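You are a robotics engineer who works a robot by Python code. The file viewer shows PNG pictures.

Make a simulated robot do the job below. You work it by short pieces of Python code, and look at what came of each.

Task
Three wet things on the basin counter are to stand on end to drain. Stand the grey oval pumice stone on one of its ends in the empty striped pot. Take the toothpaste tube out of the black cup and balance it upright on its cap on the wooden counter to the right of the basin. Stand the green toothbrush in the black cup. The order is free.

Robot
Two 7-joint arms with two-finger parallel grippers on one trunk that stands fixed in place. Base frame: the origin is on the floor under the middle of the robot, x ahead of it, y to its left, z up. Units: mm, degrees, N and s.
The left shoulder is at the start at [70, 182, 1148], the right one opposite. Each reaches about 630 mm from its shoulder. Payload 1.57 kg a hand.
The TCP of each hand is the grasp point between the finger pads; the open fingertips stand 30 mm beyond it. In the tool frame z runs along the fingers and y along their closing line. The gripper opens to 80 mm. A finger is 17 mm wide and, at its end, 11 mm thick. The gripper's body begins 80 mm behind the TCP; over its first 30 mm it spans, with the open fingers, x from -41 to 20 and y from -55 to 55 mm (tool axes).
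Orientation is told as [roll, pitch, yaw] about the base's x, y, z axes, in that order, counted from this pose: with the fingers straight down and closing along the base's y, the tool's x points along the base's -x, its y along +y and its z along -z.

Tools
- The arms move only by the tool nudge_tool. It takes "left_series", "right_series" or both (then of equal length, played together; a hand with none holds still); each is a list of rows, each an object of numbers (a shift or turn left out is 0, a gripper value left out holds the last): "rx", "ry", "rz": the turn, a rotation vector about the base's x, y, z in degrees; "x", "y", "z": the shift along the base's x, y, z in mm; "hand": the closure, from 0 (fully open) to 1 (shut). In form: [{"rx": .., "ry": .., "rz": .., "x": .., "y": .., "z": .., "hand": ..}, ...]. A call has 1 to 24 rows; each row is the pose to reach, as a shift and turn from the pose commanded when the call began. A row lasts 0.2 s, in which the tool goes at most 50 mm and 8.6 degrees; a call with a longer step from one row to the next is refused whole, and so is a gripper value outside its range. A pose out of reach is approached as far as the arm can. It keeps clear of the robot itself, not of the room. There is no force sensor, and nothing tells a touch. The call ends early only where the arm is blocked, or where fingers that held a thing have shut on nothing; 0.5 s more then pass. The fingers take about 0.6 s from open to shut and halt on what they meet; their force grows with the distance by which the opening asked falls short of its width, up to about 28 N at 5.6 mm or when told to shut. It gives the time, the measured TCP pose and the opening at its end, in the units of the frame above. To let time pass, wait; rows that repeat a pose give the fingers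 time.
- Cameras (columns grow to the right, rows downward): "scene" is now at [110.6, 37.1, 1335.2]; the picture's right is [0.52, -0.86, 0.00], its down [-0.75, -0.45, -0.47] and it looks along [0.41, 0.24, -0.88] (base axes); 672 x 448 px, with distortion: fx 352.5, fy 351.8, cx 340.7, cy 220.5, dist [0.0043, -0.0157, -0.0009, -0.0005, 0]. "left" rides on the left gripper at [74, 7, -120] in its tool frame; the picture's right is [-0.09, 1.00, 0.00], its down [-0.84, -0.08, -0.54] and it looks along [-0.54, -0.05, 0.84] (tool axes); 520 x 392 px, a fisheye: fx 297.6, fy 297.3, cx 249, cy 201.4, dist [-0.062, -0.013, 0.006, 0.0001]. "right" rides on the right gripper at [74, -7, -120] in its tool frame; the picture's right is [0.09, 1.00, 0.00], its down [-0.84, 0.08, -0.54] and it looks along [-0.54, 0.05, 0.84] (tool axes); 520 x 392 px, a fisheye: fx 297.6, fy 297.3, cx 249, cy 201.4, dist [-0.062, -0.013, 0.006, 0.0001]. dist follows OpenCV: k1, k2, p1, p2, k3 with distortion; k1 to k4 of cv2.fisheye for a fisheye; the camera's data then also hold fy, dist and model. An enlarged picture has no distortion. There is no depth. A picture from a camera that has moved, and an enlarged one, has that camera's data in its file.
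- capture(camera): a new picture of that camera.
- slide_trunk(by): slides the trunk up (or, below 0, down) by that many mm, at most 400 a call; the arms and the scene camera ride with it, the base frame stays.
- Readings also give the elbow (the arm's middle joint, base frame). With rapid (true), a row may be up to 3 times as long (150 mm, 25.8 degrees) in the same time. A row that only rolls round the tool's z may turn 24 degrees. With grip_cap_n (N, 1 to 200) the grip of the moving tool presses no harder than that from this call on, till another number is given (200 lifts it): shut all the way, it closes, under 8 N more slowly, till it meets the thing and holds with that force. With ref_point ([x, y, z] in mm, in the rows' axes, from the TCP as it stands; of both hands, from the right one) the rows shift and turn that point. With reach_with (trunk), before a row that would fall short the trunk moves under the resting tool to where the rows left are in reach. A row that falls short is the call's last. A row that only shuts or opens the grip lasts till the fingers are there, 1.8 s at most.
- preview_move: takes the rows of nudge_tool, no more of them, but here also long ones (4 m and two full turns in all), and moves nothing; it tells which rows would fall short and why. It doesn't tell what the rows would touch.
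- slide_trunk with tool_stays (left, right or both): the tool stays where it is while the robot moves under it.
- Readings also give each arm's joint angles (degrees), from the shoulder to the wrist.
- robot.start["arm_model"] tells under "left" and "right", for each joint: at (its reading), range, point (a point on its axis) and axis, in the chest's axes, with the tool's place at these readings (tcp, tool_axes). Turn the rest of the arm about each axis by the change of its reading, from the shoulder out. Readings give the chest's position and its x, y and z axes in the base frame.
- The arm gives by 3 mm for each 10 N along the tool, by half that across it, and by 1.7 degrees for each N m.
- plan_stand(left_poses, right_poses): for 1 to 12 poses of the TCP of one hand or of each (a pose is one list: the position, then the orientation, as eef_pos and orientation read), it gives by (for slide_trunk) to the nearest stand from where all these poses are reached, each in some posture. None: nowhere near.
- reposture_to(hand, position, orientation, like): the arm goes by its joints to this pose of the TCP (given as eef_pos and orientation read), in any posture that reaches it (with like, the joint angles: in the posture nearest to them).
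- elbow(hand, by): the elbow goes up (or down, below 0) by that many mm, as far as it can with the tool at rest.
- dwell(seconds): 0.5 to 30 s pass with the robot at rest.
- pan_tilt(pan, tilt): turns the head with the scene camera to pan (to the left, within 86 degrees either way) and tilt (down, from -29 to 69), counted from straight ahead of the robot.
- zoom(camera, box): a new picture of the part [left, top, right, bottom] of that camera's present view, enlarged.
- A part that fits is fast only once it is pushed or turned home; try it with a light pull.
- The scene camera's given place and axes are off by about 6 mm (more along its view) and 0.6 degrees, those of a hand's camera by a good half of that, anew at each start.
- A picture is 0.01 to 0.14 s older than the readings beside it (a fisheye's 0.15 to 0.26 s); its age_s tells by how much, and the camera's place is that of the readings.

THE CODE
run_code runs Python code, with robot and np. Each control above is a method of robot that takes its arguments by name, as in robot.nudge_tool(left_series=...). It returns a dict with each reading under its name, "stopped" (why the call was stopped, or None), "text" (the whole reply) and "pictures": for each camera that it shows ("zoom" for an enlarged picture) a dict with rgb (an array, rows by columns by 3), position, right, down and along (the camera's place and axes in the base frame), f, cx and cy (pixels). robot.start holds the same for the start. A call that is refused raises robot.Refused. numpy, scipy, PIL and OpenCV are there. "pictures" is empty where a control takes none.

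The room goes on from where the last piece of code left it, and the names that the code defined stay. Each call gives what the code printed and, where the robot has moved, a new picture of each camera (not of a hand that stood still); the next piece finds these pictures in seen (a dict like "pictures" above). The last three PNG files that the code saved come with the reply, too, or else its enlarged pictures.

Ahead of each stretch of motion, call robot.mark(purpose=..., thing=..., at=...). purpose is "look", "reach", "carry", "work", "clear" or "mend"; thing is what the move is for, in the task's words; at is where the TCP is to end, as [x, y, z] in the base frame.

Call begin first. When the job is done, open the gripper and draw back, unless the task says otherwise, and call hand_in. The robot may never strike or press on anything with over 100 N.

Request:
begin()

```text
The code runs in /workdir/runs/start0.
t: 0.0
left_eef_pos: [264.1, 287.2, 1083.9]
left_orientation: [-0.1, 0.1, 0.1]
left_grip_width: 79.9
left_joint angles: [5.4, 118.0, 17.5, 115.8, 125.3, -96.6, 31.0]
left_elbow: [80.0, 369.3, 1256.9]
right_eef_pos: [329.4, 3.6, 1143.4]
right_orientation: [-0.1, 0.2, -0.1]
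right_grip_width: 80.1
right_joint angles: [119.3, 1.1, -74.1, 65.8, -67.6, 115.2, -106.1]
right_elbow: [258.5, -163.5, 1260.2]
trunk travel left (down, up): [-785.0, 155.0]
chest position: [1.4, 2.2, 1147.7]
chest axes: [[1.0, 0.0004, -0.002], [-0.0004, 1.0, -0.0016], [0.002, 0.0016, 1.0]]
head pan, tilt: [31.0, 61.6]
at 0 s; pictures: scene, right, left
```

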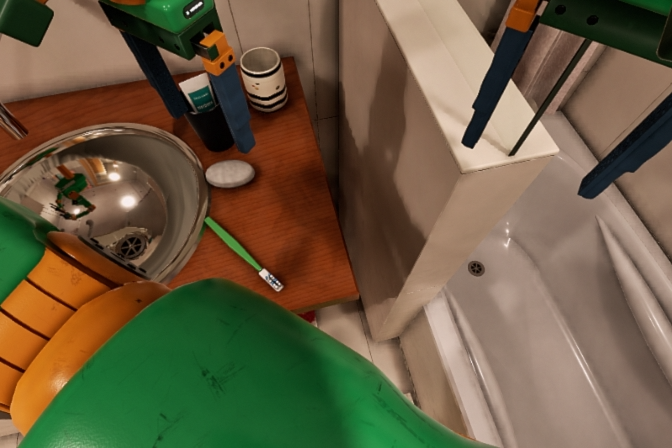

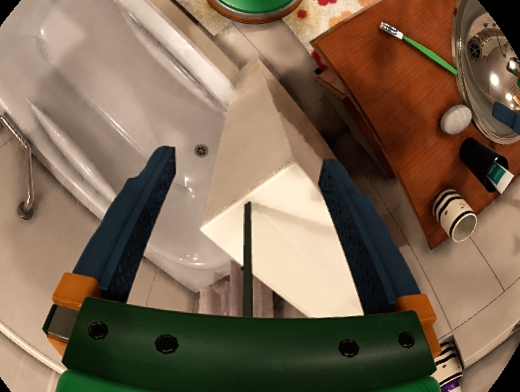

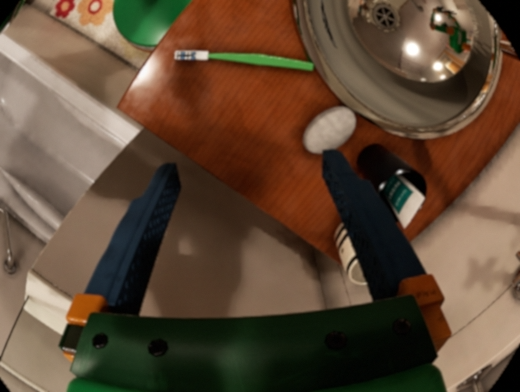

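```python
import numpy as np, cv2
from PIL import Image
s=robot.start
print(s.keys())
for k,p in s['pictures'].items():
    print(k,{a:(b if a!='rgb' else b.shape) for a,b in p.items()})
print(s['arm_model'])
z=robot.zoom(camera='scene',box=[160,30,320,200])
print(z['text'])
p=z['pictures']['zoom'];print({a:(b if a!='rgb' else b.shape) for a,b in p.items()})
z2=robot.zoom(camera='scene',box=[180,140,340,310])
z3=robot.zoom(camera='right',box=[400,90,520,260])
```

```text
dict_keys(['stopped', 'text', 't', 'left_eef_pos', 'left_orientation', 'left_grip_width', 'left_joint angles', 'left_elbow', 'right_eef_pos', 'right_orientation', 'right_grip_width', 'right_joint angles', 'right_elbow', 'trunk travel left (down, up)', 'chest position', 'chest axes', 'head pan, tilt', 'pictures', 'arm_model'])
scene {'position': array([ 110.6,   37.1, 1335.2]), 'right': array([ 5.150e-01, -8.572e-01,  3.000e-04]), 'down': array([-0.7548, -0.4537, -0.4739]), 'along': array([ 0.4063,  0.2438, -0.8806]), 'f': 352.5, 'cx': 340.7, 'cy': 220.5, 'fy': 351.8, 'dist': array([ 0.0043, -0.0157, -0.0009, -0.0005,  0.    ]), 'model': 'radial', 'age_s': 0.044, 'rgb': (448, 672, 3)}
right {'position': array([ 256.1,   -3.6, 1264.9]), 'right': array([-0.0935,  0.9956, -0.0021]), 'down': array([0.8374, 0.0797, 0.5408]), 'along': array([ 0.5386,  0.0488, -0.8412]), 'f': 297.6, 'cx': 249.0, 'cy': 201.4, 'fy': 297.3, 'dist': array([-0.062 , -0.013 ,  0.006 ,  0.0001]), 'model': 'fisheye', 'age_s': 0.167, 'rgb': (392, 520, 3)}
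left {'position': array([ 189.7,  294.1, 1203.6]), 'right': array([ 0.0908,  0.9958, -0.0014]), 'down': array([ 0.8368, -0.0755,  0.5422]), 'along': array([ 0.5399, -0.0504, -0.8402]), 'f': 297.6, 'cx': 249.0, 'cy': 201.4, 'fy': 297.3, 'dist': array([-0.062 , -0.013 ,  0.006 ,  0.0001]), 'model': 'fisheye', 'age_s': 0.188, 'rgb': (392, 520, 3)}
{'left': {'at': [5.43, 117.97, 17.49, 115.83, 125.3, -96.6, 31.03], 'range': [[-66.0, 170.0], [-23.0, 147.0], [-147.0, 147.0], [2.0, 144.0], [-164.0, 164.0], [-115.0, 115.0], [-172.0, 172.0]], 'point': [[67.7, 127.9, 0.1], [67.7, 180.2, 0.2], [64.7, 238.0, 30.9], [78.5, 369.7, 110.5], [141.5, 353.1, 130.9], [258.2, 283.0, 146.9], [258.3, 283.1, 91.9]], 'axis': [[0.0, -1.0, -0.0016], [0.9953, -0.0002, 0.0967], [0.0454, -0.8824, -0.4683], [0.3805, 0.4487, -0.8086], [-0.8512, 0.5118, -0.1165], [-0.515, -0.8572, -0.0033], [-0.0031, -0.002, 1.0]], 'slides': [False, False, False, False, False, False, False], 'tcp': [258.8, 283.4, -63.1], 'tool_axes': [[-1.0, -0.0006, -0.0031], [-0.0006, 1.0, 0.002], [0.0031, 0.002, -1.0]]}, 'right': {'at': [119.31, 1.09, -74.14, 65.82, -67.61, 115.16, -106.05], 'range': [[-66.0, 170.0], [-23.0, 147.0], [-147.0, 147.0], [2.0, 144.0], [-164.0, 164.0], [-115.0, 115.0], [-172.0, 172.0]], 'point': [[67.7, -131.6, -0.3], [67.7, -183.9, -0.4], [124.7, -185.2, 31.8], [255.2, -166.7, 112.5], [290.1, -119.8, 147.8], [324.2, -0.7, 206.5], [324.4, -0.6, 151.5]], 'axis': [[0.0, -1.0, -0.0016], [0.4913, 0.0014, -0.871], [0.8708, -0.0198, 0.4912], [-0.4772, -0.2745, 0.8348], [0.2487, 0.8689, 0.4279], [-0.9611, 0.2762, -0.0023], [0.0031, 0.0023, -1.0]], 'slides': [False, False, False, False, False, False, False], 'tcp': [324.9, -0.2, -3.5], 'tool_axes': [[-1.0, -0.0003, -0.0031], [-0.0003, 1.0, 0.0023], [0.0031, 0.0023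, -1.0]]}}
2.63 times; it has an f, cx and cy of its own
{'position': array([ 110.6,   37.1, 1335.2]), 'right': array([ 5.150e-01, -8.572e-01,  3.000e-04]), 'down': array([-0.7548, -0.4537, -0.4739]), 'along': array([ 0.4063,  0.2438, -0.8806]), 'f': 926.5, 'cx': 600.6, 'cy': 501.7, 'age_s': 0.044, 'rgb': (448, 672, 3)}
at 0 s; pictures: 002_zoom.png, 003_zoom.png, 004_zoom.png
```

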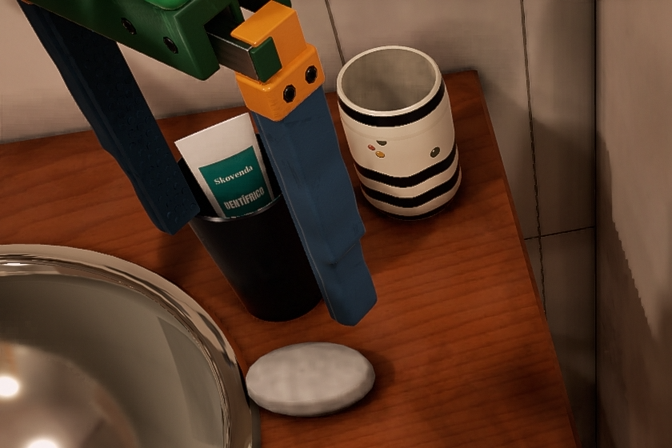

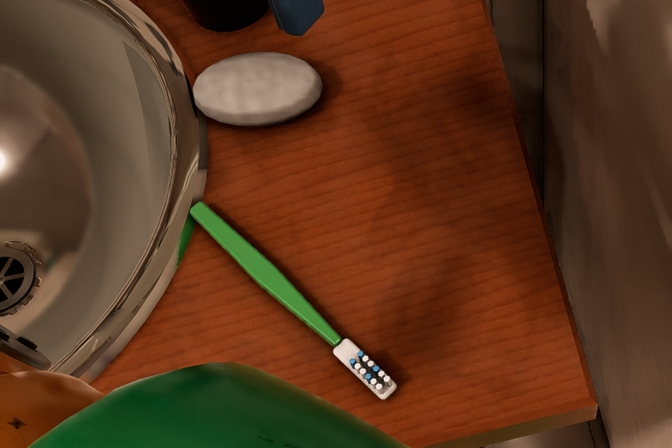

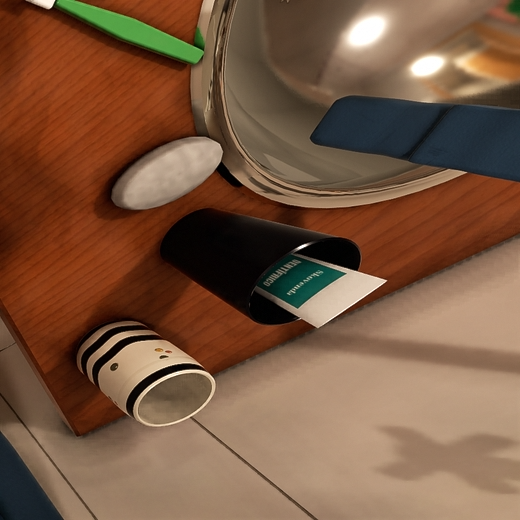

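```python
def ray(p,u,v):
    f=p['f'];fy=p.get('fy',f);K=np.array([[f,0,p['cx']],[0,fy,p['cy']],[0,0,1.]])
    m=p.get('model')
    pt=np.array([[[u,v]]],float)
    if m=='fisheye': x,y=cv2.fisheye.undistortPoints(pt,K,np.array(p['dist'],float))[0,0]
    elif m=='radial': x,y=cv2.undistortPoints(pt,K,np.array(p['dist'],float))[0,0]
    else: x,y=(u-p['cx'])/f,(v-p['cy'])/fy
    d=x*np.array(p['right'])+y*np.array(p['down'])+np.array(p['along'])
    return np.array(p['position'],float),d/np.linalg.norm(d)
def proj(p,X):
    X=np.atleast_2d(np.array(X,float))-p['position']
    C=np.stack([X@p['right'],X@p['down'],X@p['along']],1)
    f=p['f'];fy=p.get('fy',f);K=np.array([[f,0,p['cx']],[0,fy,p['cy']],[0,0,1.]])
    m=p.get('model')
    if m=='fisheye': return cv2.fisheye.projectPoints(C[None],np.zeros(3),np.zeros(3),K,np.array(p['dist'],float))[0][0]
    d=np.array(p['dist'],float) if m=='radial' else np.zeros(5)
    return cv2.projectPoints(C,np.zeros(3),np.zeros(3),K,d)[0][:,0]
def tri(*obs):
    A=np.zeros((3,3));b=np.zeros(3);R=[ray(*o) for o in obs]
    for o,d in R:
        M=np.eye(3)-np.outer(d,d);A+=M;b+=M@o
    X=np.linalg.solve(A,b)
    return X.round(1),[round(float(np.linalg.norm(np.cross(X-o,d))),1) for o,d in R]
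def onz(p,u,v,z):
    o,d=ray(p,u,v);return (o+d*(z-o[2])/d[2]).round(1)
def Z(cam,box,name=None):
    p=robot.zoom(camera=cam,box=box)['pictures']['zoom']
    if name: Image.fromarray(p['rgb']).save(name)
    return p
S0=s['pictures']
zs1=z['pictures']['zoom'];zs2=z2['pictures']['zoom'];zr1=z3['pictures']['zoom']
zl1=Z('left',[160,0,330,130],'zl1.png')
zl2=Z('left',[290,90,440,240],'zl2.png')
zr2=Z('right',[365,0,475,110],'zr2.png')
```

```text
at 0 s; pictures: zl1.png, zl2.png, zr2.png
```

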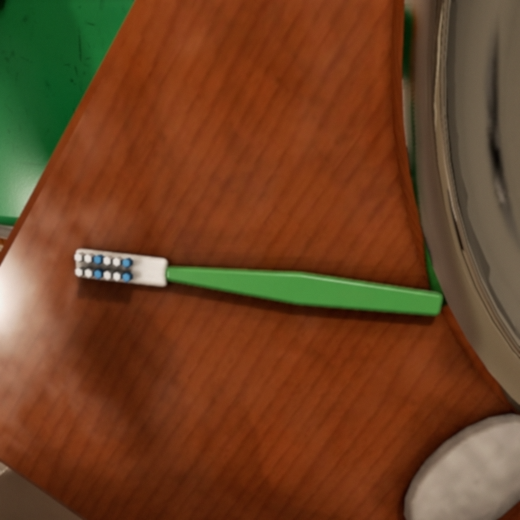

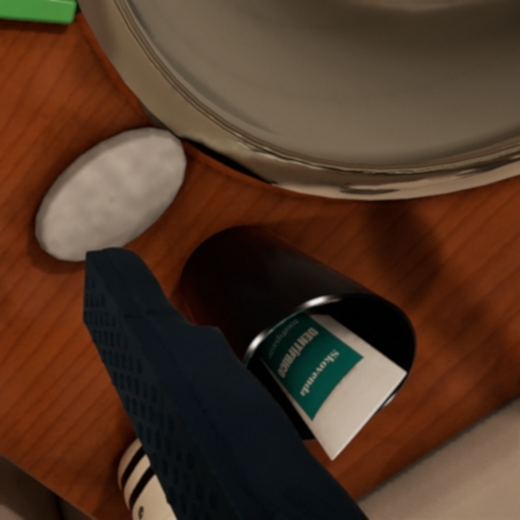

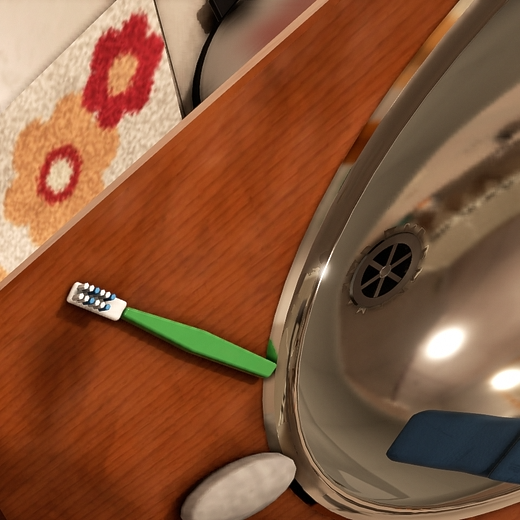

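```python
print('brush tail',tri((zs2,196,207),(zl1,441,303),(zr2,273,367)))
print('brush neck',tri((zs2,339,343),(zl1,167,273),(zr2,125,313)))
print('brush head end',tri((zs2,391,395),(zl1,76,262),(zr2,71,291)))
print('stone c',tri((zs2,258,89),(zl2,111,194),(zr1,167,173)))
print('tube corner A',tri((zs1,175,142),(zl2,406,373),(zr1,387,281)))
print('tube corner B',tri((zs1,248,112),(zl2,332,459),(zr1,317,328)))
print('pot rim c',tri((zs1,389.5,80),(zr1,175,398)))
print('counter front right corner',tri((zs2,597,404),(S0['left'],118,106),(S0['right'],311,42)))
print('counter back right corner',tri((zs1,477,70),(zr1,77,436)))
print('wall top corners',tri((S0['scene'],462,172),(S0['right'],293,161)),tri((S0['scene'],559,152),(S0['right'],201,230)))
```

```text
brush tail (array([233. , 369. , 825.9]), [2.0, 4.2, 5.8])
brush neck (array([209.1, 239.2, 823.3]), [0.8, 3.1, 3.5])
brush head end (array([200.2, 195.9, 819.9]), [0.5, 3.6, 3.7])
stone c (array([320.1, 389.4, 833.3]), [2.5, 3.2, 4.6])
tube corner A (array([356.4, 473.4, 961.8]), [2.1, 2.3, 3.4])
tube corner B (array([398.1, 455.5, 960.6]), [2.4, 2.3, 3.6])
pot rim c (array([491.7, 426.4, 931.4]), [2.4, 2.4])
counter front right corner (array([258.7,  92.4, 805.7]), [2.0, 3.3, 5.2])
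counter back right corner (array([631.8, 467.7, 832.5]), [3.0, 3.0])
wall top corners (array([ 353.3,   41. , 1047.4]), [0.1, 0.1]) (array([ 432. ,  -34.7, 1045.8]), [1.7, 1.7])
at 0 s; pictures: none, as the robot has not moved
```

```python
zs3=Z('scene',[207,42,319,117],'zs3.png')
zs4=Z('scene',[150,70,285,160],'zs4.png')
zr3=Z('right',[415,170,502,257],'zr3.png')
```

```text
at 0 s; pictures: zs3.png, zs4.png, zr3.png
```

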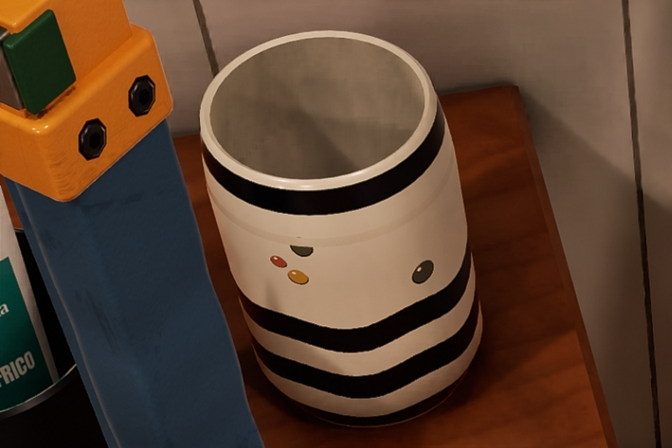

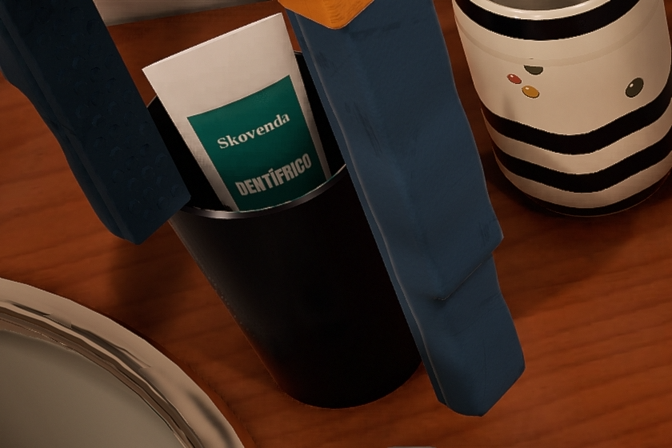

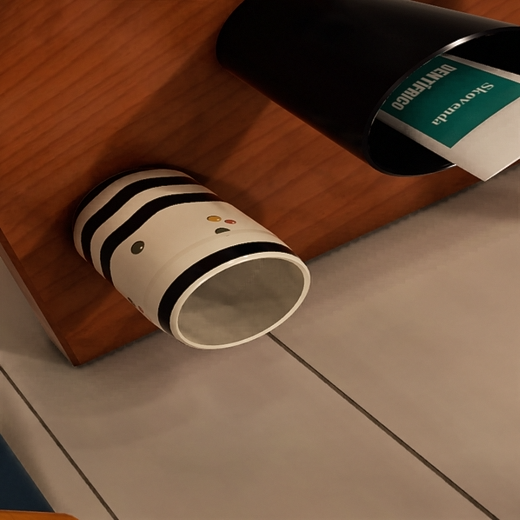

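```python
zs5=Z('scene',[174,136,286,211],'zs5.png')
zr4=Z('right',[433,100,520,200],'zr4.png')
zl3=Z('left',[286,86,373,173],'zl3.png')
```

```text
at 0 s; pictures: zs5.png, zr4.png, zl3.png
```

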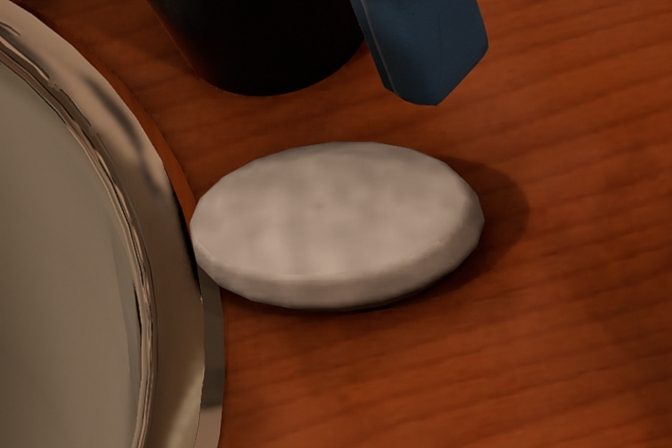

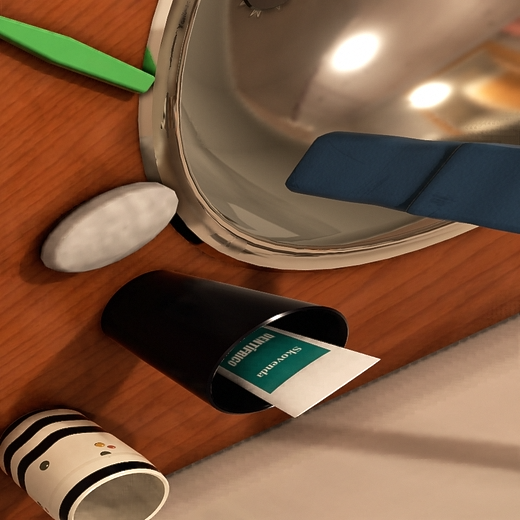

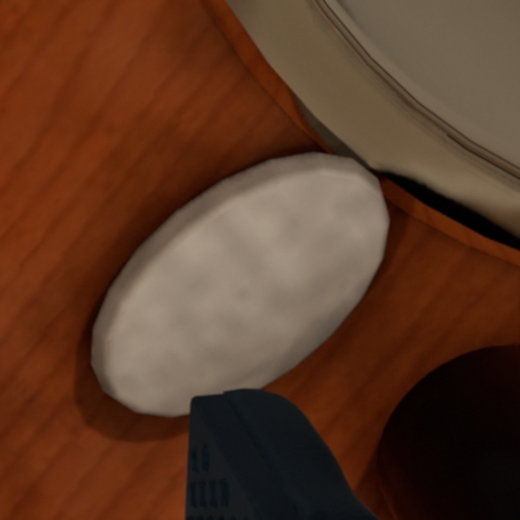

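```python
zs6=Z('scene',[290,260,402,335],'zs6.png')
zr5=Z('right',[280,5,367,92],'zr5.png')
zl4=Z('left',[90,50,177,137],'zl4.png')
```

```text
at 0 s; pictures: zs6.png, zr5.png, zl4.png
```

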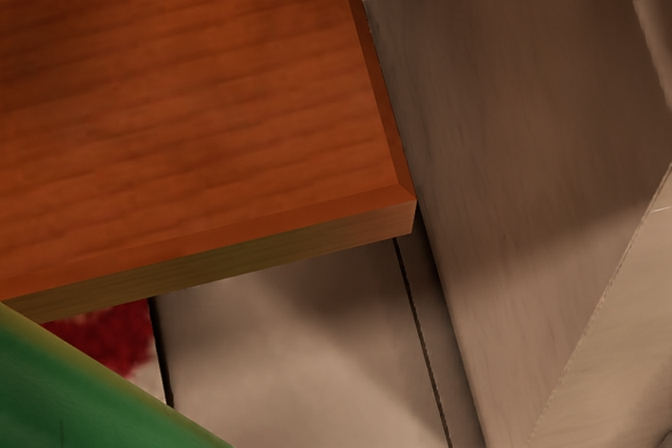

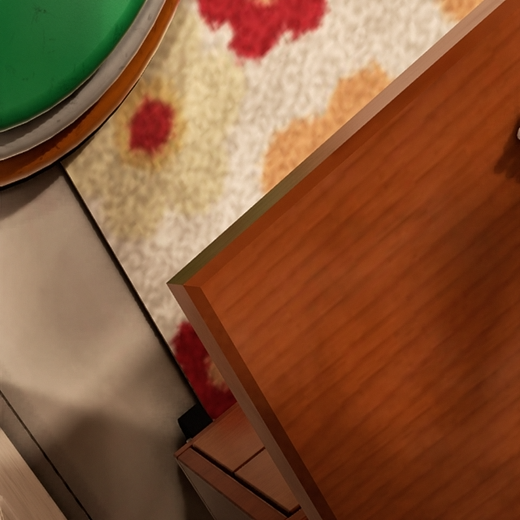

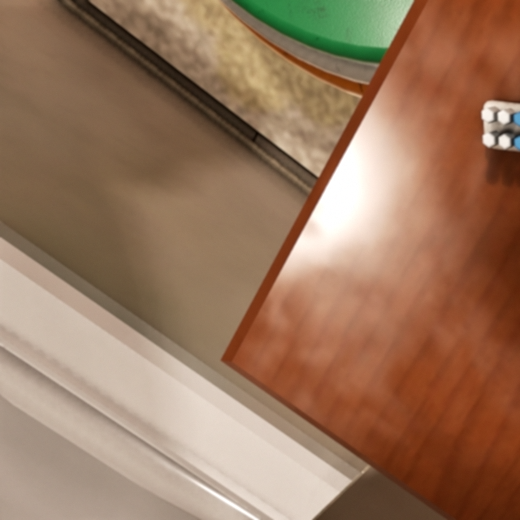

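```python
zs7=Z('scene',[440,100,605,210],'zs7.png')
zr6=Z('right',[180,130,320,270],'zr6.png')
zs8=Z('scene',[0,0,240,160],'zs8.png')
```

```text
at 0 s; pictures: zs7.png, zr6.png, zs8.png
```

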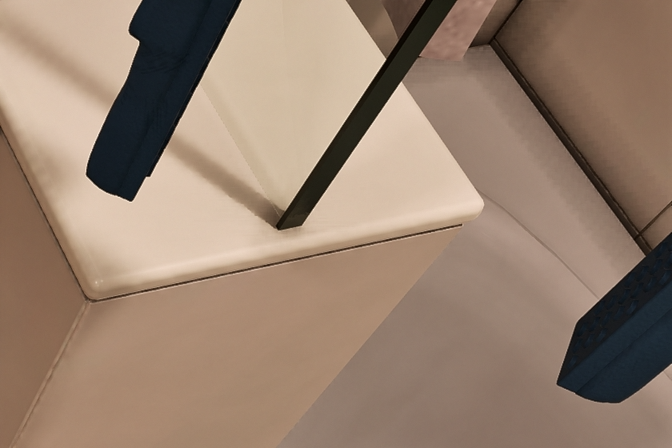

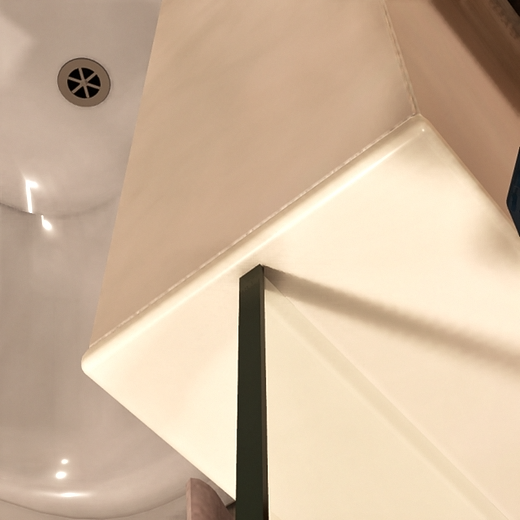

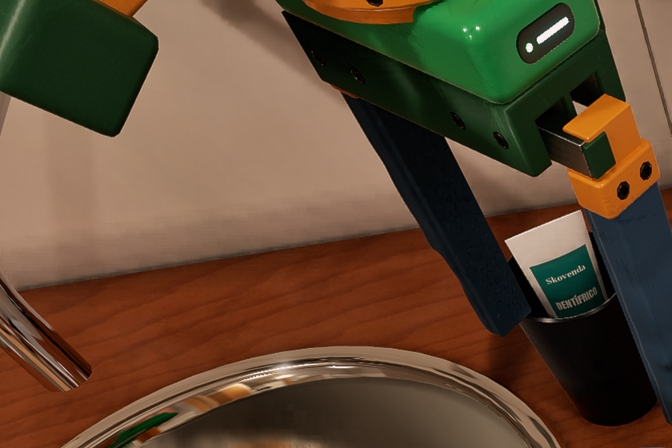

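```python
from scipy.spatial.transform import Rotation as Ro
from scipy.optimize import least_squares
R0=np.diag([-1.,1,-1])
def Rof(o): return Ro.from_euler('xyz',o,degrees=True).as_matrix()@R0
def oOf(R): return Ro.from_matrix(R@R0.T).as_euler('xyz',degrees=True)
def tag(p,cam,R=None):
    p['cam']=cam;p['Rm']=np.eye(3) if R is None else R;return p
RL=Rof(s['left_orientation']);RR=Rof(s['right_orientation'])
for p in [S0['scene'],zs1,zs2,zs3,zs4,zs5,zs6,zs7,zs8]: tag(p,'scene')
for p in [S0['left'],zl1,zl2,zl3,zl4]: tag(p,'left',RL)
for p in [S0['right'],zr1,zr2,zr3,zr4,zr5,zr6]: tag(p,'right',RR)
CAL={c:np.zeros(6) for c in ['scene','left','right']}
def cor(p,cal=None):
    e=(cal or CAL)[p['cam']];q=dict(p);Rm=p['Rm']
    dR=Ro.from_rotvec(Rm@np.radians(e[3:])).as_matrix()
    q['position']=p['position']+Rm@e[:3]
    for k in ['right','down','along']: q[k]=dR@p[k]
    return q
OBS={
'tail':[(zs2,196,206),(zl1,441,304),(zr2,274,367)],
'neck':[(zs2,339,343),(zl1,167,273),(zr2,125,313)],
'tA':[(zs4,142,69),(zl2,406,373),(zr4,381,358)],
'tB':[(zs4,282,13),(zl2,332,459),(zr4,295,417)],
'sg':[(zs3,423,272),(zr3,138,247)],
'sy':[(zs3,298,277),(zr3,214,219)],
'sr':[(zs3,278,261),(zr3,230,222)],
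'cb':[(zs3,517,85),(zr3,75,366)],
'cf':[(zs6,416,199),(zr5,167,284),(zl4,221,359)],
'cft':[(zs6,400,185),(zr5,186,286)],
'glass1':[(zs7,278,229),(zr6,262,264)],
'glass2':[(zs7,301,225),(zr6,240,279)],
'drain':[(S0['scene'],476.5,268.5),(zr6,84,82)],
'bdrain':[(S0['scene'],133,247),(zr2,384,269),(S0['left'],384,15)],
}
def BA(OBS,extra=None,verbose=True):
    names=list(OBS);cams=list(CAL)
    X0=np.array([tri(*[(cor(p),u,v) for p,u,v in OBS[n]])[0] for n in names])
    rays={n:[(p,)+ray(p,u,v) for p,u,v in OBS[n]] for n in names}
    sig={'scene':np.array([4,4,5,.4,.4,.4]),'left':np.array([2.2,2.2,2.5,.22,.22,.22]),'right':np.array([2.2,2.2,2.5,.22,.22,.22])}
    def res(x):
        cal={c:x[6*i:6*i+6] for i,c in enumerate(cams)};X=x[18:].reshape(-1,3);r=[]
        for c in cams: r+=list(cal[c]/sig[c])
        for n,P in zip(names,X):
            for p,o,d in rays[n]:
                e=cal[p['cam']];Rm=p['Rm'];o2=o+Rm@e[:3];d2=d+np.cross(Rm@np.radians(e[3:]),d)
                w=(P-o2);L=np.linalg.norm(w)
                sg=np.hypot(1.2/p['f'],0.001)
                r+=list(np.cross(w/L,d2)/sg)
        if extra: r+=list(extra(dict(zip(names,X))))
        return np.array(r)
    x0=np.concatenate([CAL[c] for c in cams]+[X0.ravel()])
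    o=least_squares(res,x0,loss='soft_l1',f_scale=2)
    sd=np.sqrt(np.diag(np.linalg.inv(o.jac.T@o.jac)))
    for i,c in enumerate(cams): CAL[c]=o.x[6*i:6*i+6]
    P=dict(zip(names,o.x[18:].reshape(-1,3)))
    if verbose:
        print('cost',o.cost,len(o.fun))
        for c in cams: print(c,CAL[c].round(2))
        for i,n in enumerate(names): print(n,P[n].round(1),sd[18+3*i:21+3*i].round(1))
    return P
ex=lambda P:[(P['cb'][2]-P['cf'][2])/1.0,(P['glass1'][2]-P['glass2'][2])/.5]
P=BA(OBS,ex)
```

```text
cost 14.180186931765787 122
scene [ 1.34  1.23  7.03 -0.63  0.24  0.4 ]
left [ 2.33 -0.56 -0.56  0.05  0.1  -0.04]
right [-1.8   0.19  2.17 -0.19 -0.25  0.3 ]
tail [234.4 371.3 821.1] [2.3 3.4 6. ]
neck [209.4 238.8 819.9] [2.2 2.3 5.6]
tA [359.8 480.4 955.4] [3.5 5.1 4.9]
tB [402.5 461.5 954.7] [3.8 4.6 4.7]
sg [502.1 410.4 874. ] [5.6 5.7 6.8]
sy [475.4 437.5 879.6] [5.2 5.9 6.7]
sr [474.4 443.4 883.6] [5.1 6.  6.6]
cb [658.2 492.9 806.9] [6.4 5.4 5.8]
cf [260.2  89.5 806.9] [2.3 2.1 5.7]
cft [259.9  94.7 812.8] [2.3 2.2 6.6]
glass1 [ 383.7    9.2 1067.4] [4.1 2.1 5.1]
glass2 [ 388.1    4.7 1067.4] [4.2 2.1 5.1]
drain [ 780.9 -164.7   76.3] [41.1 14.1 88.6]
bdrain [140.  547.2 676.8] [ 3.2  8.6 11.9]
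at 0 s; pictures: none, as the robot has not moved
```

```python
def fitcircle(obs,x0,fixz=None):
    R=[ray(cor(p),u,v) for p,pts in obs for u,v in pts]
    def res(x):
        z=x[2] if fixz is None else fixz
        r=[]
        for o,d in R:
            Q=o+d*(z-o[2])/d[2];r.append(np.hypot(Q[0]-x[0],Q[1]-x[1])-x[3])
        if fixz is not None: r.append(x[2]-fixz)
        return r
    o=least_squares(res,x0);return o.x.round(1),round(float(np.std(o.fun)),2)
def circ(c,r,n=60):
    t=np.linspace(0,2*np.pi,n);return np.array(c)+r*np.stack([np.cos(t),np.sin(t),0*t],1)
def over(p,curves,name=None,sc=1):
    im=cv2.resize(p['rgb'].copy(),None,fx=sc,fy=sc,interpolation=cv2.INTER_CUBIC)
    for c in curves:
        uv=(proj(cor(p),c)+.5)*sc-.5
        if len(uv)==1: cv2.circle(im,tuple(int(a) for a in uv[0].round()),3,(0,255,255),1)
        else: cv2.polylines(im,[(uv*16).round().astype(np.int32)],False,(0,255,255),1,cv2.LINE_AA,4)
    if name: Image.fromarray(im).save(name)
    return im
pot_in=[(zs3,[(210,122),(225,84),(265,52),(325,37),(385,47),(418,73),(425,96),(410,135),(370,166),(310,179),(255,171),(220,147)]),(zr3,[(178,318),(196,287),(230,265),(268,258),(296,265),(304,281),(290,312),(255,336),(212,345),(186,337)])]
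print('pot inner rim',fitcircle(pot_in,[505,440,915,30]))
print('pot base',fitcircle([(zs3,[(290,400),(325,420),(365,427),(410,419),(445,398)]),(zr3,[(73,215),(95,185),(130,168),(160,165)])],[505,440,812,30],812))
cup_rim=[(zs4,[(185,208),(230,216),(280,208),(320,190),(345,168),(150,102)]),(zr4,[(212,392),(225,358),(265,322),(310,306),(340,311),(349,328),(344,347),(270,405),(240,413),(219,409)]),(zl2,[(247,352),(275,320),(320,299),(370,293),(402,308),(415,340),(408,374)])]
print('cup rim',fitcircle(cup_rim,[380,460,915,37]))
print('cup base',fitcircle([(zs4,[(280,387),(305,404),(340,408),(380,398),(410,377)]),(zr4,[(102,322),(112,298),(135,277),(160,270)]),(zl3,[(378,432),(395,395),(430,365),(475,347)])],[380,460,812,30],812))
stone_pts={'s':(zs5,[(191,228),(203,197),(235,170),(290,148),(355,141),(410,149),(450,167),(476,195),(485,225),(474,255),(440,279),(390,299),(335,308),(280,306),(230,290),(200,263)]),
'l':(zl3,[(91,360),(95,322),(120,273),(175,211),(235,173),(300,153),(350,157),(379,180),(390,225),(380,268),(345,322),(290,372),(170,416),(130,411),(103,390)]),
'r':(zr4,[(41,255),(50,232),(80,206),(120,186),(155,182),(174,191),(178,206),(165,227),(130,254),(90,269),(60,272),(45,265)])}
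for zz in [820,823,826,829]:
  for k,(p,pts) in stone_pts.items():
    Q=np.array([onz(cor(p),u,v,zz) for u,v in pts])
    e=cv2.fitEllipse(Q[:,:2].astype(np.float32));print(zz,k,np.round(e[0],1),np.round(e[1],1),round(e[2],1))
```

```text
pot inner rim (array([510.8, 448.8, 912. ,  32.3]), 0.62)
pot base (array([511.6, 451.1, 812. ,  34. ]), 0.58)
cup rim (array([380. , 470.8, 919.2,  38.1]), 0.81)
cup base (array([379.7, 469.3, 812. ,  29.1]), 0.92)
820 s [326.1 396.7] [61.3 88.3] 30.9
820 l [326.6 393.8] [58.2 87.4] 37.1
820 r [324.7 399.7] [58.6 91.4] 28.6
823 s [324.9 394.6] [61.  87.8] 30.9
823 l [325.5 393. ] [57.8 86.6] 37.1
823 r [324.2 396.9] [58.2 90.7] 28.6
826 s [323.6 392.6] [60.7 87.3] 31.0
826 l [324.4 392.2] [57.3 86. ] 37.1
826 r [323.8 394.2] [57.8 90.1] 28.6
829 s [322.4 390.5] [60.3 86.8] 31.0
829 l [323.3 391.5] [56.9 85.3] 37.1
829 r [323.3 391.5] [57.4 89.5] 28.5
at 0 s; pictures: none, as the robot has not moved
```

```python
def Rtool(az,tilt,cam='under'):
    a=np.radians(az);t=np.radians(tilt);h=np.array([np.cos(a),np.sin(a),0]);U=np.array([0,0,1.])
    zz=np.sin(t)*h-np.cos(t)*U
    x=np.cos(t)*h+np.sin(t)*U
    if cam=='under': x=-x
    return np.stack([x,np.cross(zz,x),zz],1)
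cur={'p':np.array(s['left_eef_pos'],float),'R':Rof(s['left_orientation'])}
def row(p,R,hand=None,base=None):
    b=base or cur
    d=np.array(p)-b['p'];rv=Ro.from_matrix(R@b['R'].T).as_rotvec(degrees=True)
    r=dict(x=float(d[0]),y=float(d[1]),z=float(d[2]),rx=float(rv[0]),ry=float(rv[1]),rz=float(rv[2]))
    if hand is not None: r['hand']=float(hand)
    return r
def prev(W):
    o=robot.preview_move(left_series=[row(p,R) for p,R in W]);return o
Rg=Rtool(123,30,'top');Rp=Rtool(50,60);Rt=Rtool(66,35);Rb=Rtool(79,35)
W=[([360,337,915],Rg),([338,370,840],Rg),([345,355,930],Rg),([500,436,1000],Rp),([500,436,940],Rp),([440,370,1010],Rp),([360,425,1015],Rt),([378,464,955],Rt),([378,464,1080],Rt),([360,320,1000],Rb),([360,320,950],Rb),([345,250,1020],Rb),([205,215,900],Rb),([210,245,832],Rb),([215,260,930],Rb),([365,465,1080],Rtool(10,55,'top')),([365,465,960],Rtool(10,55,'top'))]
o=prev(W);print(o)
for k,(p,u,v) in {'tap tip':(zs8,70,380)}.items(): print(k,[onz(cor(p),u,v,zz) for zz in (900,950,1000)])
```

```text
{'stopped': None, 'text': 'left hand would fall short: row 2, 13, 14, 15, 16, 17 (row 2: joint 1, 2 at its end (1 is at the shoulder); short by 73.0 mm and 0.0 degrees; another posture of the arm reaches the last pose; with reach_with the robot looks for a place from which the rows are in reach)', 'left hand would fall short': 'row 2, 13, 14, 15, 16, 17 (row 2: joint 1, 2 at its end (1 is at the shoulder); short by 73.0 mm and 0.0 degrees; another posture of the arm reaches the last pose; with reach_with the robot looks for a place from which the rows are in reach)', 'pictures': {}}
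tap tip [array([172.8, 679.8, 900. ]), array([165.9, 607.3, 950. ]), array([ 159. ,  534.7, 1000. ])]
at 0 s; pictures: scene
```

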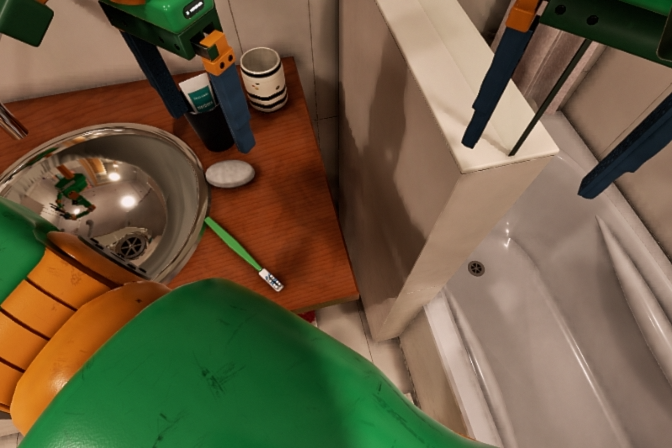

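```python
AM=s['arm_model'];CH=np.array(s['chest position']);CA=np.array(s['chest axes']).T
def rod(a,t):
    K=np.array([[0,-a[2],a[1]],[a[2],0,-a[0]],[-a[1],a[0],0]]);return np.eye(3)+np.sin(t)*K+(1-np.cos(t))*K@K
def FK(q,dz=0,arm='left'):
    m=AM[arm];R=np.eye(3);t=np.zeros(3);pts=[];axs=[]
    for i in range(7):
        a=np.array(m['axis'][i]);a=a/np.linalg.norm(a);c=np.array(m['point'][i])
        pts.append(R@c+t);axs.append(R@a)
        Ri=rod(a,np.radians(q[i]-m['at'][i]));t=t+R@(c-Ri@c);R=R@Ri
    o=CH+[0,0,dz]
    return o+CA@(R@np.array(m['tcp'])+t),CA@R@np.array(m['tool_axes']).T,o+np.array(pts)@CA.T,np.array(axs)@CA.T
print(FK(s['left_joint angles'])[:3])
def IK(p,R,q0,dz=0,arm='left',it=60,center=0.0):
    lim=np.array(AM[arm]['range']);q=np.array(q0,float);mid=lim.mean(1);hw=(lim[:,1]-lim[:,0])/2
    for k in range(it):
        P_,R_,pts,axs=FK(q,dz,arm)
        e=np.concatenate([np.array(p)-P_,200*Ro.from_matrix(R@R_.T).as_rotvec()])
        if np.linalg.norm(e)<.3 and (center==0 or k>it//2): break
        J=np.vstack([np.cross(axs,P_-pts).T,200*axs.T])
        Ji=J.T@np.linalg.inv(J@J.T+25*np.eye(6))
        dq=np.degrees(Ji@e)
        if center and k<=it//2: dq+=(np.eye(7)-Ji@J)@(-center*((q-mid)/hw)**5)
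        dq*=min(1,20/max(np.abs(dq).max(),1e-9))
        q=np.clip(q+dq,lim[:,0],lim[:,1])
    return q,np.linalg.norm(e),pts
def margin(q,arm='left'):
    lim=np.array(AM[arm]['range']);return float(np.minimum(q-lim[:,0],lim[:,1]-q).min())
rng=np.random.default_rng(0)
def allIK(p,R,dz=0,n=25,arm='left'):
    lim=np.array(AM[arm]['range']);out=[]
    for i in range(n):
        q,e,pts=IK(p,R,rng.uniform(lim[:,0],lim[:,1]),dz,arm,it=80,center=8)
        if e<1 and not any(np.abs(q-o[0]).max()<20 for o in out): out.append((q,pts))
    return sorted(out,key=lambda o:-margin(o[0],arm))
def show(name,p,R,dzs=(0,-100,-200)):
    for dz in dzs:
        o=allIK(p,R,dz)
        print(name,dz,'none' if not o else '')
        for q,pts in o[:3]: print('    ',q.round(),'m',round(margin(q)),'elbow',pts[3].round(),'wrist',pts[5].round())
import time;t0=time.time()
show('stone g30',[338,370,840],Rg)
show('stone g10',[335,376,845],Rtool(123,10,'top'))
show('pot',[500,436,940],Rp)
show('tube',[378,464,955],Rt)
show('brush',[210,245,832],Rb)
show('brush cup',[365,465,960],Rtool(10,55,'top'))
print(time.time()-t0)
```

```text
(array([ 260.01758856,  285.67205633, 1083.67228951]), array([[-1.00000622e+00, -8.64373782e-04,  9.63764470e-04],
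       [-8.73069103e-04,  1.00000289e+00,  7.32282228e-04],
       [-9.63840059e-04,  7.32503622e-04, -1.00000935e+00]]), array([[  69.04904   ,  130.12724   , 1147.45996   ],
       [  69.02832855,  182.4274    , 1147.47627998],
       [  66.07979124,  240.25921447, 1178.12148539],
       [  80.01989064,  372.04965991, 1257.54772778],
       [ 143.07655647,  355.52550971, 1277.83429582],
       [ 259.86618738,  285.53832771, 1293.67411926],
       [ 259.84870239,  285.56854734, 1238.67376809]]))
stone g30 0 
     [  79.   50. -107.   74. -105.   89.  151.] m 21 elbow [ 222.  336. 1112.] wrist [ 395.  282. 1022.]
     [  63.   51.  -80.   74. -120.  100.  147.] m 15 elbow [ 209.  338. 1080.] wrist [ 395.  282. 1022.]
     [  37.    1.   27.   73.  -48. -107.  -94.] m 8 elbow [216. 195. 985.] wrist [ 395.  282. 1022.]
stone g30 -100 
     [-58. 138.  27.  84. 105. -82. -32.] m 8 elbow [ 223.  321. 1121.] wrist [ 395.  282. 1022.]
     [110. -15. 128.  84.  30.  55.  86.] m 8 elbow [ 276.  143. 1109.] wrist [ 395.  282. 1022.]
     [ 62. -16.  54.  84.  94.  99.  62.] m 7 elbow [265. 140. 958.] wrist [ 395.  282. 1022.]
stone g30 -200 
     [-43. 139.  29.  81. 109. -98. -40.] m 8 elbow [ 199.  318. 1060.] wrist [ 395.  282. 1022.]
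     [  84.  -17.   60.   81. -106. -101. -125.] m 6 elbow [283. 137. 935.] wrist [ 395.  282. 1022.]
     [ 84. -17.  60.  81.  74. 101.  55.] m 6 elbow [283. 136. 936.] wrist [ 395.  282. 1022.]
stone g10 0 
     [ 73.  68. -92.  84.  79. -79. -39.] m 36 elbow [ 166.  377. 1117.] wrist [ 355.  345. 1052.]
     [  70.   68.  -87.   84. -102.   81.  141.] m 31 elbow [ 164.  377. 1113.] wrist [ 355.  345. 1052.]
     [  91.   67. -117.   84.   87.  -72.  -38.] m 30 elbow [ 174.  375. 1139.] wrist [ 355.  346. 1052.]
stone g10 -100 
     [-42. 123.  20.  90. 109. -73. -43.] m 24 elbow [ 167.  362. 1126.] wrist [ 355.  345. 1052.]
     [-41. 124.  17.  90. -69.  71. 136.] m 23 elbow [ 168.  360. 1131.] wrist [ 355.  345. 1052.]
     [ 100.   72. -102.   90.   87.  -96.  -40.] m 19 elbow [ 156.  384. 1058.] wrist [ 355.  345. 1052.]
stone g10 -200 
     [-31. 123.  30.  83. 111. -95. -48.] m 20 elbow [ 153.  359. 1048.] wrist [ 355.  345. 1052.]
     [123.  -9. 109.  83.  47.  78.  58.] m 14 elbow [ 256.  169. 1062.] wrist [ 355.  345. 1052.]
     [ 104.  -11.   82.   83. -110.  -96. -132.] m 12 elbow [ 280.  163. 1004.] wrist [ 355.  346. 1052.]
pot 0 
     [ 72.  58. -89.  81.  19. -68.  97.] m 47 elbow [ 198.  355. 1105.] wrist [ 383.  297. 1045.]
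     [ 54.  55. -63.  81.  11. -71.  86.] m 44 elbow [ 190.  350. 1074.] wrist [ 383.  297. 1045.]
     [ 39.  -2.  35.  81. -39. -53.  15.] m 21 elbow [222. 187. 990.] wrist [ 383.  297. 1045.]
pot -100 
     [ 57.  54. -41.  88.  13. -85.  64.] m 30 elbow [197. 350. 985.] wrist [ 383.  297. 1045.]
     [ 44.  31.  -4.  88. -11. -86.  37.] m 29 elbow [217. 293. 929.] wrist [ 383.  297. 1045.]
     [ 49.   5.  24.  88. -34. -75.  12.] m 28 elbow [246. 212. 921.] wrist [ 383.  297. 1045.]
pot -200 
     [101.  58. -81.  81.  37. -87.  66.] m 28 elbow [201. 355. 977.] wrist [ 383.  297. 1045.]
     [ 111.   58.  -96.   81. -137.   83. -110.] m 27 elbow [196. 355. 994.] wrist [ 383.  297. 1045.]
     [ 66.  18.   8.  81. -26. -92.  15.] m 23 elbow [267. 254. 884.] wrist [ 383.  297. 1045.]
tube 0 
     [  73.   79.  -76.   97. -128.   85.  -94.] m 30 elbow [ 130.  393. 1135.] wrist [ 329.  354. 1127.]
     [ 60.  78. -60.  97.  49. -87.  84.] m 28 elbow [ 130.  392. 1125.] wrist [ 329.  354. 1127.]
     [-39. 113.  18.  97.  67. -65.  98.] m 27 elbow [ 144.  381. 1205.] wrist [ 329.  354. 1127.]
tube -100 
     [-20. 119.  16.  93.  82. -76.  83.] m 28 elbow [ 128.  371. 1143.] wrist [ 329.  354. 1127.]
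     [ 125.   76. -112.   93.   64.  -95.   77.] m 20 elbow [ 134.  389. 1083.] wrist [ 329.  354. 1127.]
     [ 113.   77.  -98.   93. -119.   98. -104.] m 17 elbow [ 137.  390. 1073.] wrist [ 329.  354. 1127.]
tube -200 
     [103.  -1.  56.  76. -87. -91. -12.] m 22 elbow [ 280.  197. 1008.] wrist [ 329.  354. 1127.]
     [ -19.  127.   27.   76.  -89.   88. -113.] m 20 elbow [ 133.  350. 1075.] wrist [ 329.  354. 1127.]
     [-18. 129.  24.  76.  93. -87.  67.] m 18 elbow [ 132.  346. 1079.] wrist [ 329.  354. 1127.]
brush 0 
     [ -26.  -10.  -14.  138.  -52. -103.   69.] m 6 elbow [ -7. 139. 946.] wrist [ 187.  127. 1004.]
     [ -27.  -10.  -14.  138.  128.  103. -111.] m 6 elbow [ -7. 139. 946.] wrist [ 187.  127. 1004.]
     [  86.   29. -141.  138.   57.  -93. -161.] m 6 elbow [ 266.  275. 1118.] wrist [ 187.  127. 1004.]
brush -100 none
brush -200 none
brush cup 0 
     [  -7.   35.   53.  105. -125.   75.  -22.] m 39 elbow [ 63. 321. 978.] wrist [ 196.  435. 1080.]
     [  57.  111.  -87.  105. -117.    6.   33.] m 36 elbow [  23.  395. 1179.] wrist [ 196.  435. 1080.]
     [  45.  111.  -79.  105.   21.   -3. -101.] m 36 elbow [  31.  394. 1192.] wrist [ 196.  435. 1081.]
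brush cup -100 
     [ -28.   61.   64.  108. -108.   72.   -1.] m 36 elbow [ 37. 383. 965.] wrist [ 196.  435. 1080.]
     [ 129.   15.  104.  108.  112.   78. -120.] m 36 elbow [ 232.  258. 1173.] wrist [ 196.  435. 1081.]
     [128.  14. 103. 108. -67. -80.  61.] m 35 elbow [ 235.  257. 1170.] wrist [ 196.  435. 1080.]
brush cup -200 
     [ 69. 109. -41.  97. -82.  63.   4.] m 38 elbow [ 22. 394. 983.] wrist [ 196.  435. 1080.]
     [133. 100. -88.  97. -97.  81.   4.] m 34 elbow [ 56. 401. 937.] wrist [ 196.  435. 1080.]
     [ -24.   79.   74.   97. -101.   85.    3.] m 30 elbow [ 67. 401. 928.] wrist [ 196.  435. 1080.]
6.291448354721069
at 0 s; pictures: none, as the robot has not moved
```

```python
def fitstone(obs,x0,zc=None,n=3.0):
    R=[ray(cor(p),u,v) for p,pts in obs for u,v in pts]
    O=np.array([r[0] for r in R]);D=np.array([r[1] for r in R])
    def res(x):
        c=x[:3];yaw=np.radians(x[3]);a,b,h=x[4:7]
        t0=((c-O)*D).sum(1);T=t0[:,None]+np.linspace(-45,45,361)[None]
        Q=O[:,None]+D[:,None]*T[...,None]-c
        X=Q[...,0]*np.cos(yaw)+Q[...,1]*np.sin(yaw);Y=-Q[...,0]*np.sin(yaw)+Q[...,1]*np.cos(yaw)
        F=(((X/a)**2+(Y/b)**2)**(n/2)+np.abs(Q[...,2]/h)**n)**(1/n)
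        r=list((F.min(1)-1)*30)
        if zc is not None: r.append((c[2]-h-zc)*.3)
        return r
    o=least_squares(res,x0,diff_step=1e-4);return o.x.round(1),round(float(np.std(o.fun)),2)
for n in (2,3,4,6): print(n,fitstone(list(stone_pts.values()),[324,392,826,123,42,28,14],812,n))
for dz in (0,40,80):
    print('dz',dz);q=np.array([73,68,-92,84,79,-79,-39.])
    for nm,p,R in [('stone',[338,371,846],Rtool(123,15,'top')),('pot hi',[500,436,985],Rtool(52,75)),('pot',[500,436,932],Rtool(52,75)),('tube',[378,464,955],Rt),('tube hi',[378,464,1080],Rt),('tube set',[392,324,950],Rt),('brush0',[212,255,843],Rtool(79,0)),('brush15',[211,247,843],Rtool(79,15)),('brush hi',[220,280,900],Rtool(79,10)),('cup hi',[355,465,1065],Rtool(10,75,'top')),('cup',[355,465,945],Rtool(10,75,'top'))]:
        q,e,pts=IK(p,R,q,dz,it=100,center=8);print('  ',nm,q.round(),round(e,1),'m',round(margin(q)),pts[3].round(),pts[5].round())
```

```text
2 (array([323.2, 391.7, 827.3, 125.8,  43. ,  27.1,  18.1]), 0.5)
3 (array([323.3, 391.8, 827.1, 126.4,  42.5,  26.4,  13.3]), 0.48)
4 (array([323.3, 391.8, 827. , 126.5,  42.3,  26.1,  11.2]), 0.52)
6 (array([323.4, 391.9, 826.9, 126.4,  42.2,  26. ,   9. ]), 0.57)
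dz 0
   stone [ 70.  64. -88.  82.  74. -86. -36.] 0.0 m 29 [ 179.  369. 1109.] [ 368.  325. 1049.]
   pot hi [ 55.  55. -67.  86.  -5. -78.  95.] 0.0 m 37 [ 190.  350. 1074.] [ 375.  276. 1039.]
   pot [ 42.  48. -56.  76. -16. -72.  97.] 0.0 m 43 [ 187.  331. 1037.] [375. 276. 986.]
   tube [ 51.  77. -48.  97.  47. -89.  82.] 0.0 m 26 [ 130.  391. 1117.] [ 329.  354. 1127.]
   tube hi [ 100.   74.  -75.   90.   57. -106.   70.] 0.0 m 9 [ 148.  386. 1167.] [ 329.  354. 1252.]
   tube set [  90.   59.  -97.  110.   57. -100.  117.] 0.0 m 15 [ 202.  357. 1145.] [ 343.  214. 1122.]
   brush0 [ 49.  88. -83. 140.  62. -70. 136.] 0.0 m 4 [  93.  400. 1130.] [ 212.  255. 1053.]
   brush15 [ 35.  70. -71. 144.  46. -99. 153.] 10.6 m 0 [ 128.  381. 1075.] [ 205.  196. 1042.]
   brush hi [ 41.  91. -57. 144.  70. -89. 138.] 18.0 m 0 [  89.  401. 1143.] [ 222.  252. 1104.]
   cup hi [ 76. 124. -92. 115. 133.   1. 139.] 0.0 m 23 [ -33.  375. 1172.] [ 155.  430. 1119.]
   cup [ 129.  133. -139.  101.  119.   -8.  121.] 0.0 m 8 [ -26.  353. 1048.] [155. 430. 999.]
dz 40
   stone [ 62.  60. -85.  76.  71. -80. -37.] 0.0 m 35 [ 184.  360. 1128.] [ 368.  325. 1049.]
   pot hi [ 45.  50. -60.  79. -13. -74.  97.] 0.0 m 41 [ 188.  337. 1087.] [ 375.  276. 1039.]
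   pot [ 36.  40. -50.  65. -26. -65. 100.] 0.0 m 50 [ 186.  310. 1053.] [375. 276. 986.]
   tube [ 35.  72. -38.  95.  41. -85.  83.] 0.0 m 30 [ 129.  387. 1133.] [ 329.  354. 1127.]
   tube hi [  80.   76.  -61.   95.   53. -102.   74.] 0.0 m 13 [ 141.  390. 1186.] [ 329.  354. 1252.]
   tube set [ 75.  58. -88. 108.  48. -99. 117.] 0.0 m 16 [ 200.  355. 1153.] [ 343.  214. 1122.]
   brush0 [ 33.  82. -75. 133.  54. -66. 137.] 0.0 m 11 [ 101.  396. 1148.] [ 212.  255. 1053.]
   brush15 [ 15.  64. -59. 138.  34. -97. 146.] 0.0 m 6 [ 110.  371. 1083.] [ 201.  194. 1046.]
   brush hi [ 18.  86. -46. 143.  58. -84. 138.] 0.0 m 1 [  94.  399. 1161.] [ 213.  244. 1107.]
   cup hi [  92.  123. -109.  113.  128.    1.  134.] 0.0 m 24 [ -32.  377. 1177.] [ 155.  430. 1119.]
   cup [ 144.  142. -144.   93.  117.  -17.  109.] 0.0 m 3 [ -14.  327. 1045.] [155. 430. 999.]
dz 80
   stone [ 55.  54. -83.  66.  69. -74. -39.] 0.0 m 41 [ 191.  346. 1146.] [ 368.  325. 1049.]
   pot hi [ 38.  43. -51.  69. -23. -67.  99.] 0.0 m 48 [ 186.  317. 1099.] [ 375.  276. 1039.]
   pot [ 34.  31. -43.  49. -38. -56. 106.] 0.0 m 47 [ 193.  281. 1075.] [375. 276. 986.]
   tube [ 22.  64. -26.  91.  32. -82.  80.] 0.0 m 33 [ 128.  374. 1138.] [ 329.  354. 1127.]
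   tube hi [ 60.  76. -48.  97.  50. -97.  77.] 0.0 m 18 [ 135.  391. 1207.] [ 329.  354. 1252.]
   tube set [ 58.  54. -75. 104.  37. -97. 114.] 0.0 m 18 [ 194.  348. 1155.] [ 343.  214. 1122.]
   brush0 [ 14.  75. -61. 124.  47. -64. 134.] 0.0 m 20 [  98.  388. 1155.] [ 212.  255. 1053.]
   brush15 [ -2.  55. -45. 128.  23. -94. 136.] 0.0 m 16 [  81.  352. 1088.] [ 201.  194. 1046.]
   brush hi [ -4.  75. -31. 137.  47. -85. 134.] 0.0 m 7 [  84.  391. 1160.] [ 213.  244. 1107.]
   cup hi [  60.  113. -103.  108.   97.   27.  172.] 5.5 m 0 [  10.  392. 1255.] [ 155.  430. 1119.]
   cup [ 11.  84. -79.  82.  99.  53. 172.] 23.7 m 0 [  81.  398. 1186.] [155. 430. 999.]
at 0 s; pictures: none, as the robot has not moved
```

```python
Rg=Rtool(126,15,'top');tdir=np.array([np.cos(np.radians(126)),np.sin(np.radians(126)),0])
C=np.array([323.3,391.8,826.5])
def stone_grasp(C,tdir,Rg,off,zt):
    a=C-off*tdir;return a+Rg[:,2]*(zt-a[2])/Rg[2,2]
pg=stone_grasp(C,tdir,Rg,19,848);ppre=pg-85*Rg[:,2];print(pg,ppre,oOf(Rg))
print(prev([(ppre,Rg),(pg,Rg),(ppre,Rg),([500,436,985],Rtool(52,75)),([500,436,932],Rtool(52,75))])['text'])
q0=np.array(s['left_joint angles'])
for like in ([73,68,-92,84,79,-79,-39.],[45,68,-55,84,79,-79,-39.],[30,68,-40,84,60,-79,-39.]):
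    q1,e,pts=IK(ppre,Rg,like);print(q1.round(),e,IK(pg,Rg,q1)[0].round())
    for t in np.linspace(0,1,7):
        p,R,pts,_=FK(q0+(q1-q0)*t);print('   ',p.round(),R[:,2].round(2),pts[3].round(),pts[5].round())
```

```text
[337.85409634 371.76800493 848.        ] [350.78514785 353.96993942 930.10369523] [  0.  15. -54.]
left hand would fall short: row 5 (row 5: joint 1, 2 at its end (1 is at the shoulder); short by 56.0 mm and 0.0 degrees; another posture of the arm reaches the last pose; with reach_with the robot looks for a place from which the rows are in reach)
[  86.   63.  -88.   85.   80. -101.  -32.] 0.0036445733530367135 [ 74.  64. -92.  81.  77. -85. -34.]
    [ 260.  286. 1084.] [ 0.  0. -1.] [  80.  372. 1258.] [ 260.  286. 1294.]
    [ 267.  324. 1060.] [ 0.04 -0.08 -1.  ] [  67.  389. 1221.] [ 259.  342. 1269.]
    [ 274.  345. 1023.] [ 0.03 -0.15 -0.99] [  71.  399. 1184.] [ 267.  377. 1231.]
    [286. 348. 983.] [-0.01 -0.18 -0.98] [  90.  401. 1153.] [ 289.  387. 1189.]
    [303. 343. 949.] [-0.08 -0.14 -0.99] [ 120.  396. 1133.] [ 320.  374. 1156.]
    [324. 342. 929.] [-0.14 -0.01 -0.99] [ 154.  384. 1128.] [ 353.  345. 1137.]
    [351. 354. 930.] [-0.15  0.21 -0.97] [ 188.  367. 1140.] [ 383.  310. 1133.]
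[  65.   60.  -57.   86.   68. -112.  -35.] 0.05638494587125621 [ 52.  61. -61.  81.  65. -95. -37.]
    [ 260.  286. 1084.] [ 0.  0. -1.] [  80.  372. 1258.] [ 260.  286. 1294.]
    [ 270.  327. 1064.] [ 0.04 -0.04 -1.  ] [  72.  389. 1221.] [ 260.  336. 1274.]
    [ 277.  355. 1032.] [ 0.04 -0.07 -1.  ] [  76.  399. 1184.] [ 269.  370. 1241.]
    [288. 367. 994.] [-0.   -0.08 -1.  ] [  93.  401. 1150.] [ 288.  384. 1203.]
    [303. 367. 960.] [-0.06 -0.05 -1.  ] [ 120.  395. 1124.] [ 317.  377. 1169.]
    [324. 360. 937.] [-0.12  0.05 -0.99] [ 153.  381. 1108.] [ 350.  351. 1145.]
    [351. 354. 930.] [-0.15  0.21 -0.97] [ 189.  362. 1105.] [ 383.  310. 1133.]
[  60.   58.  -49.   85.   64. -115.  -37.] 0.2909995504226749 [ 47.  59. -52.  81.  61. -98. -39.]
    [ 260.  286. 1084.] [ 0.  0. -1.] [  80.  372. 1258.] [ 260.  286. 1294.]
    [ 271.  328. 1065.] [ 0.05 -0.03 -1.  ] [  73.  389. 1221.] [ 261.  335. 1274.]
    [ 279.  358. 1033.] [ 0.05 -0.05 -1.  ] [  78.  399. 1182.] [ 269.  369. 1243.]
    [289. 371. 996.] [ 0.01 -0.06 -1.  ] [  95.  400. 1147.] [ 288.  383. 1206.]
    [304. 372. 962.] [-0.06 -0.02 -1.  ] [ 121.  394. 1119.] [ 316.  377. 1172.]
    [325. 364. 938.] [-0.12  0.06 -0.99] [ 154.  379. 1101.] [ 350.  351. 1146.]
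    [351. 354. 930.] [-0.15  0.21 -0.97] [ 190.  358. 1095.] [ 383.  310. 1133.]
at 0 s; pictures: scene
```

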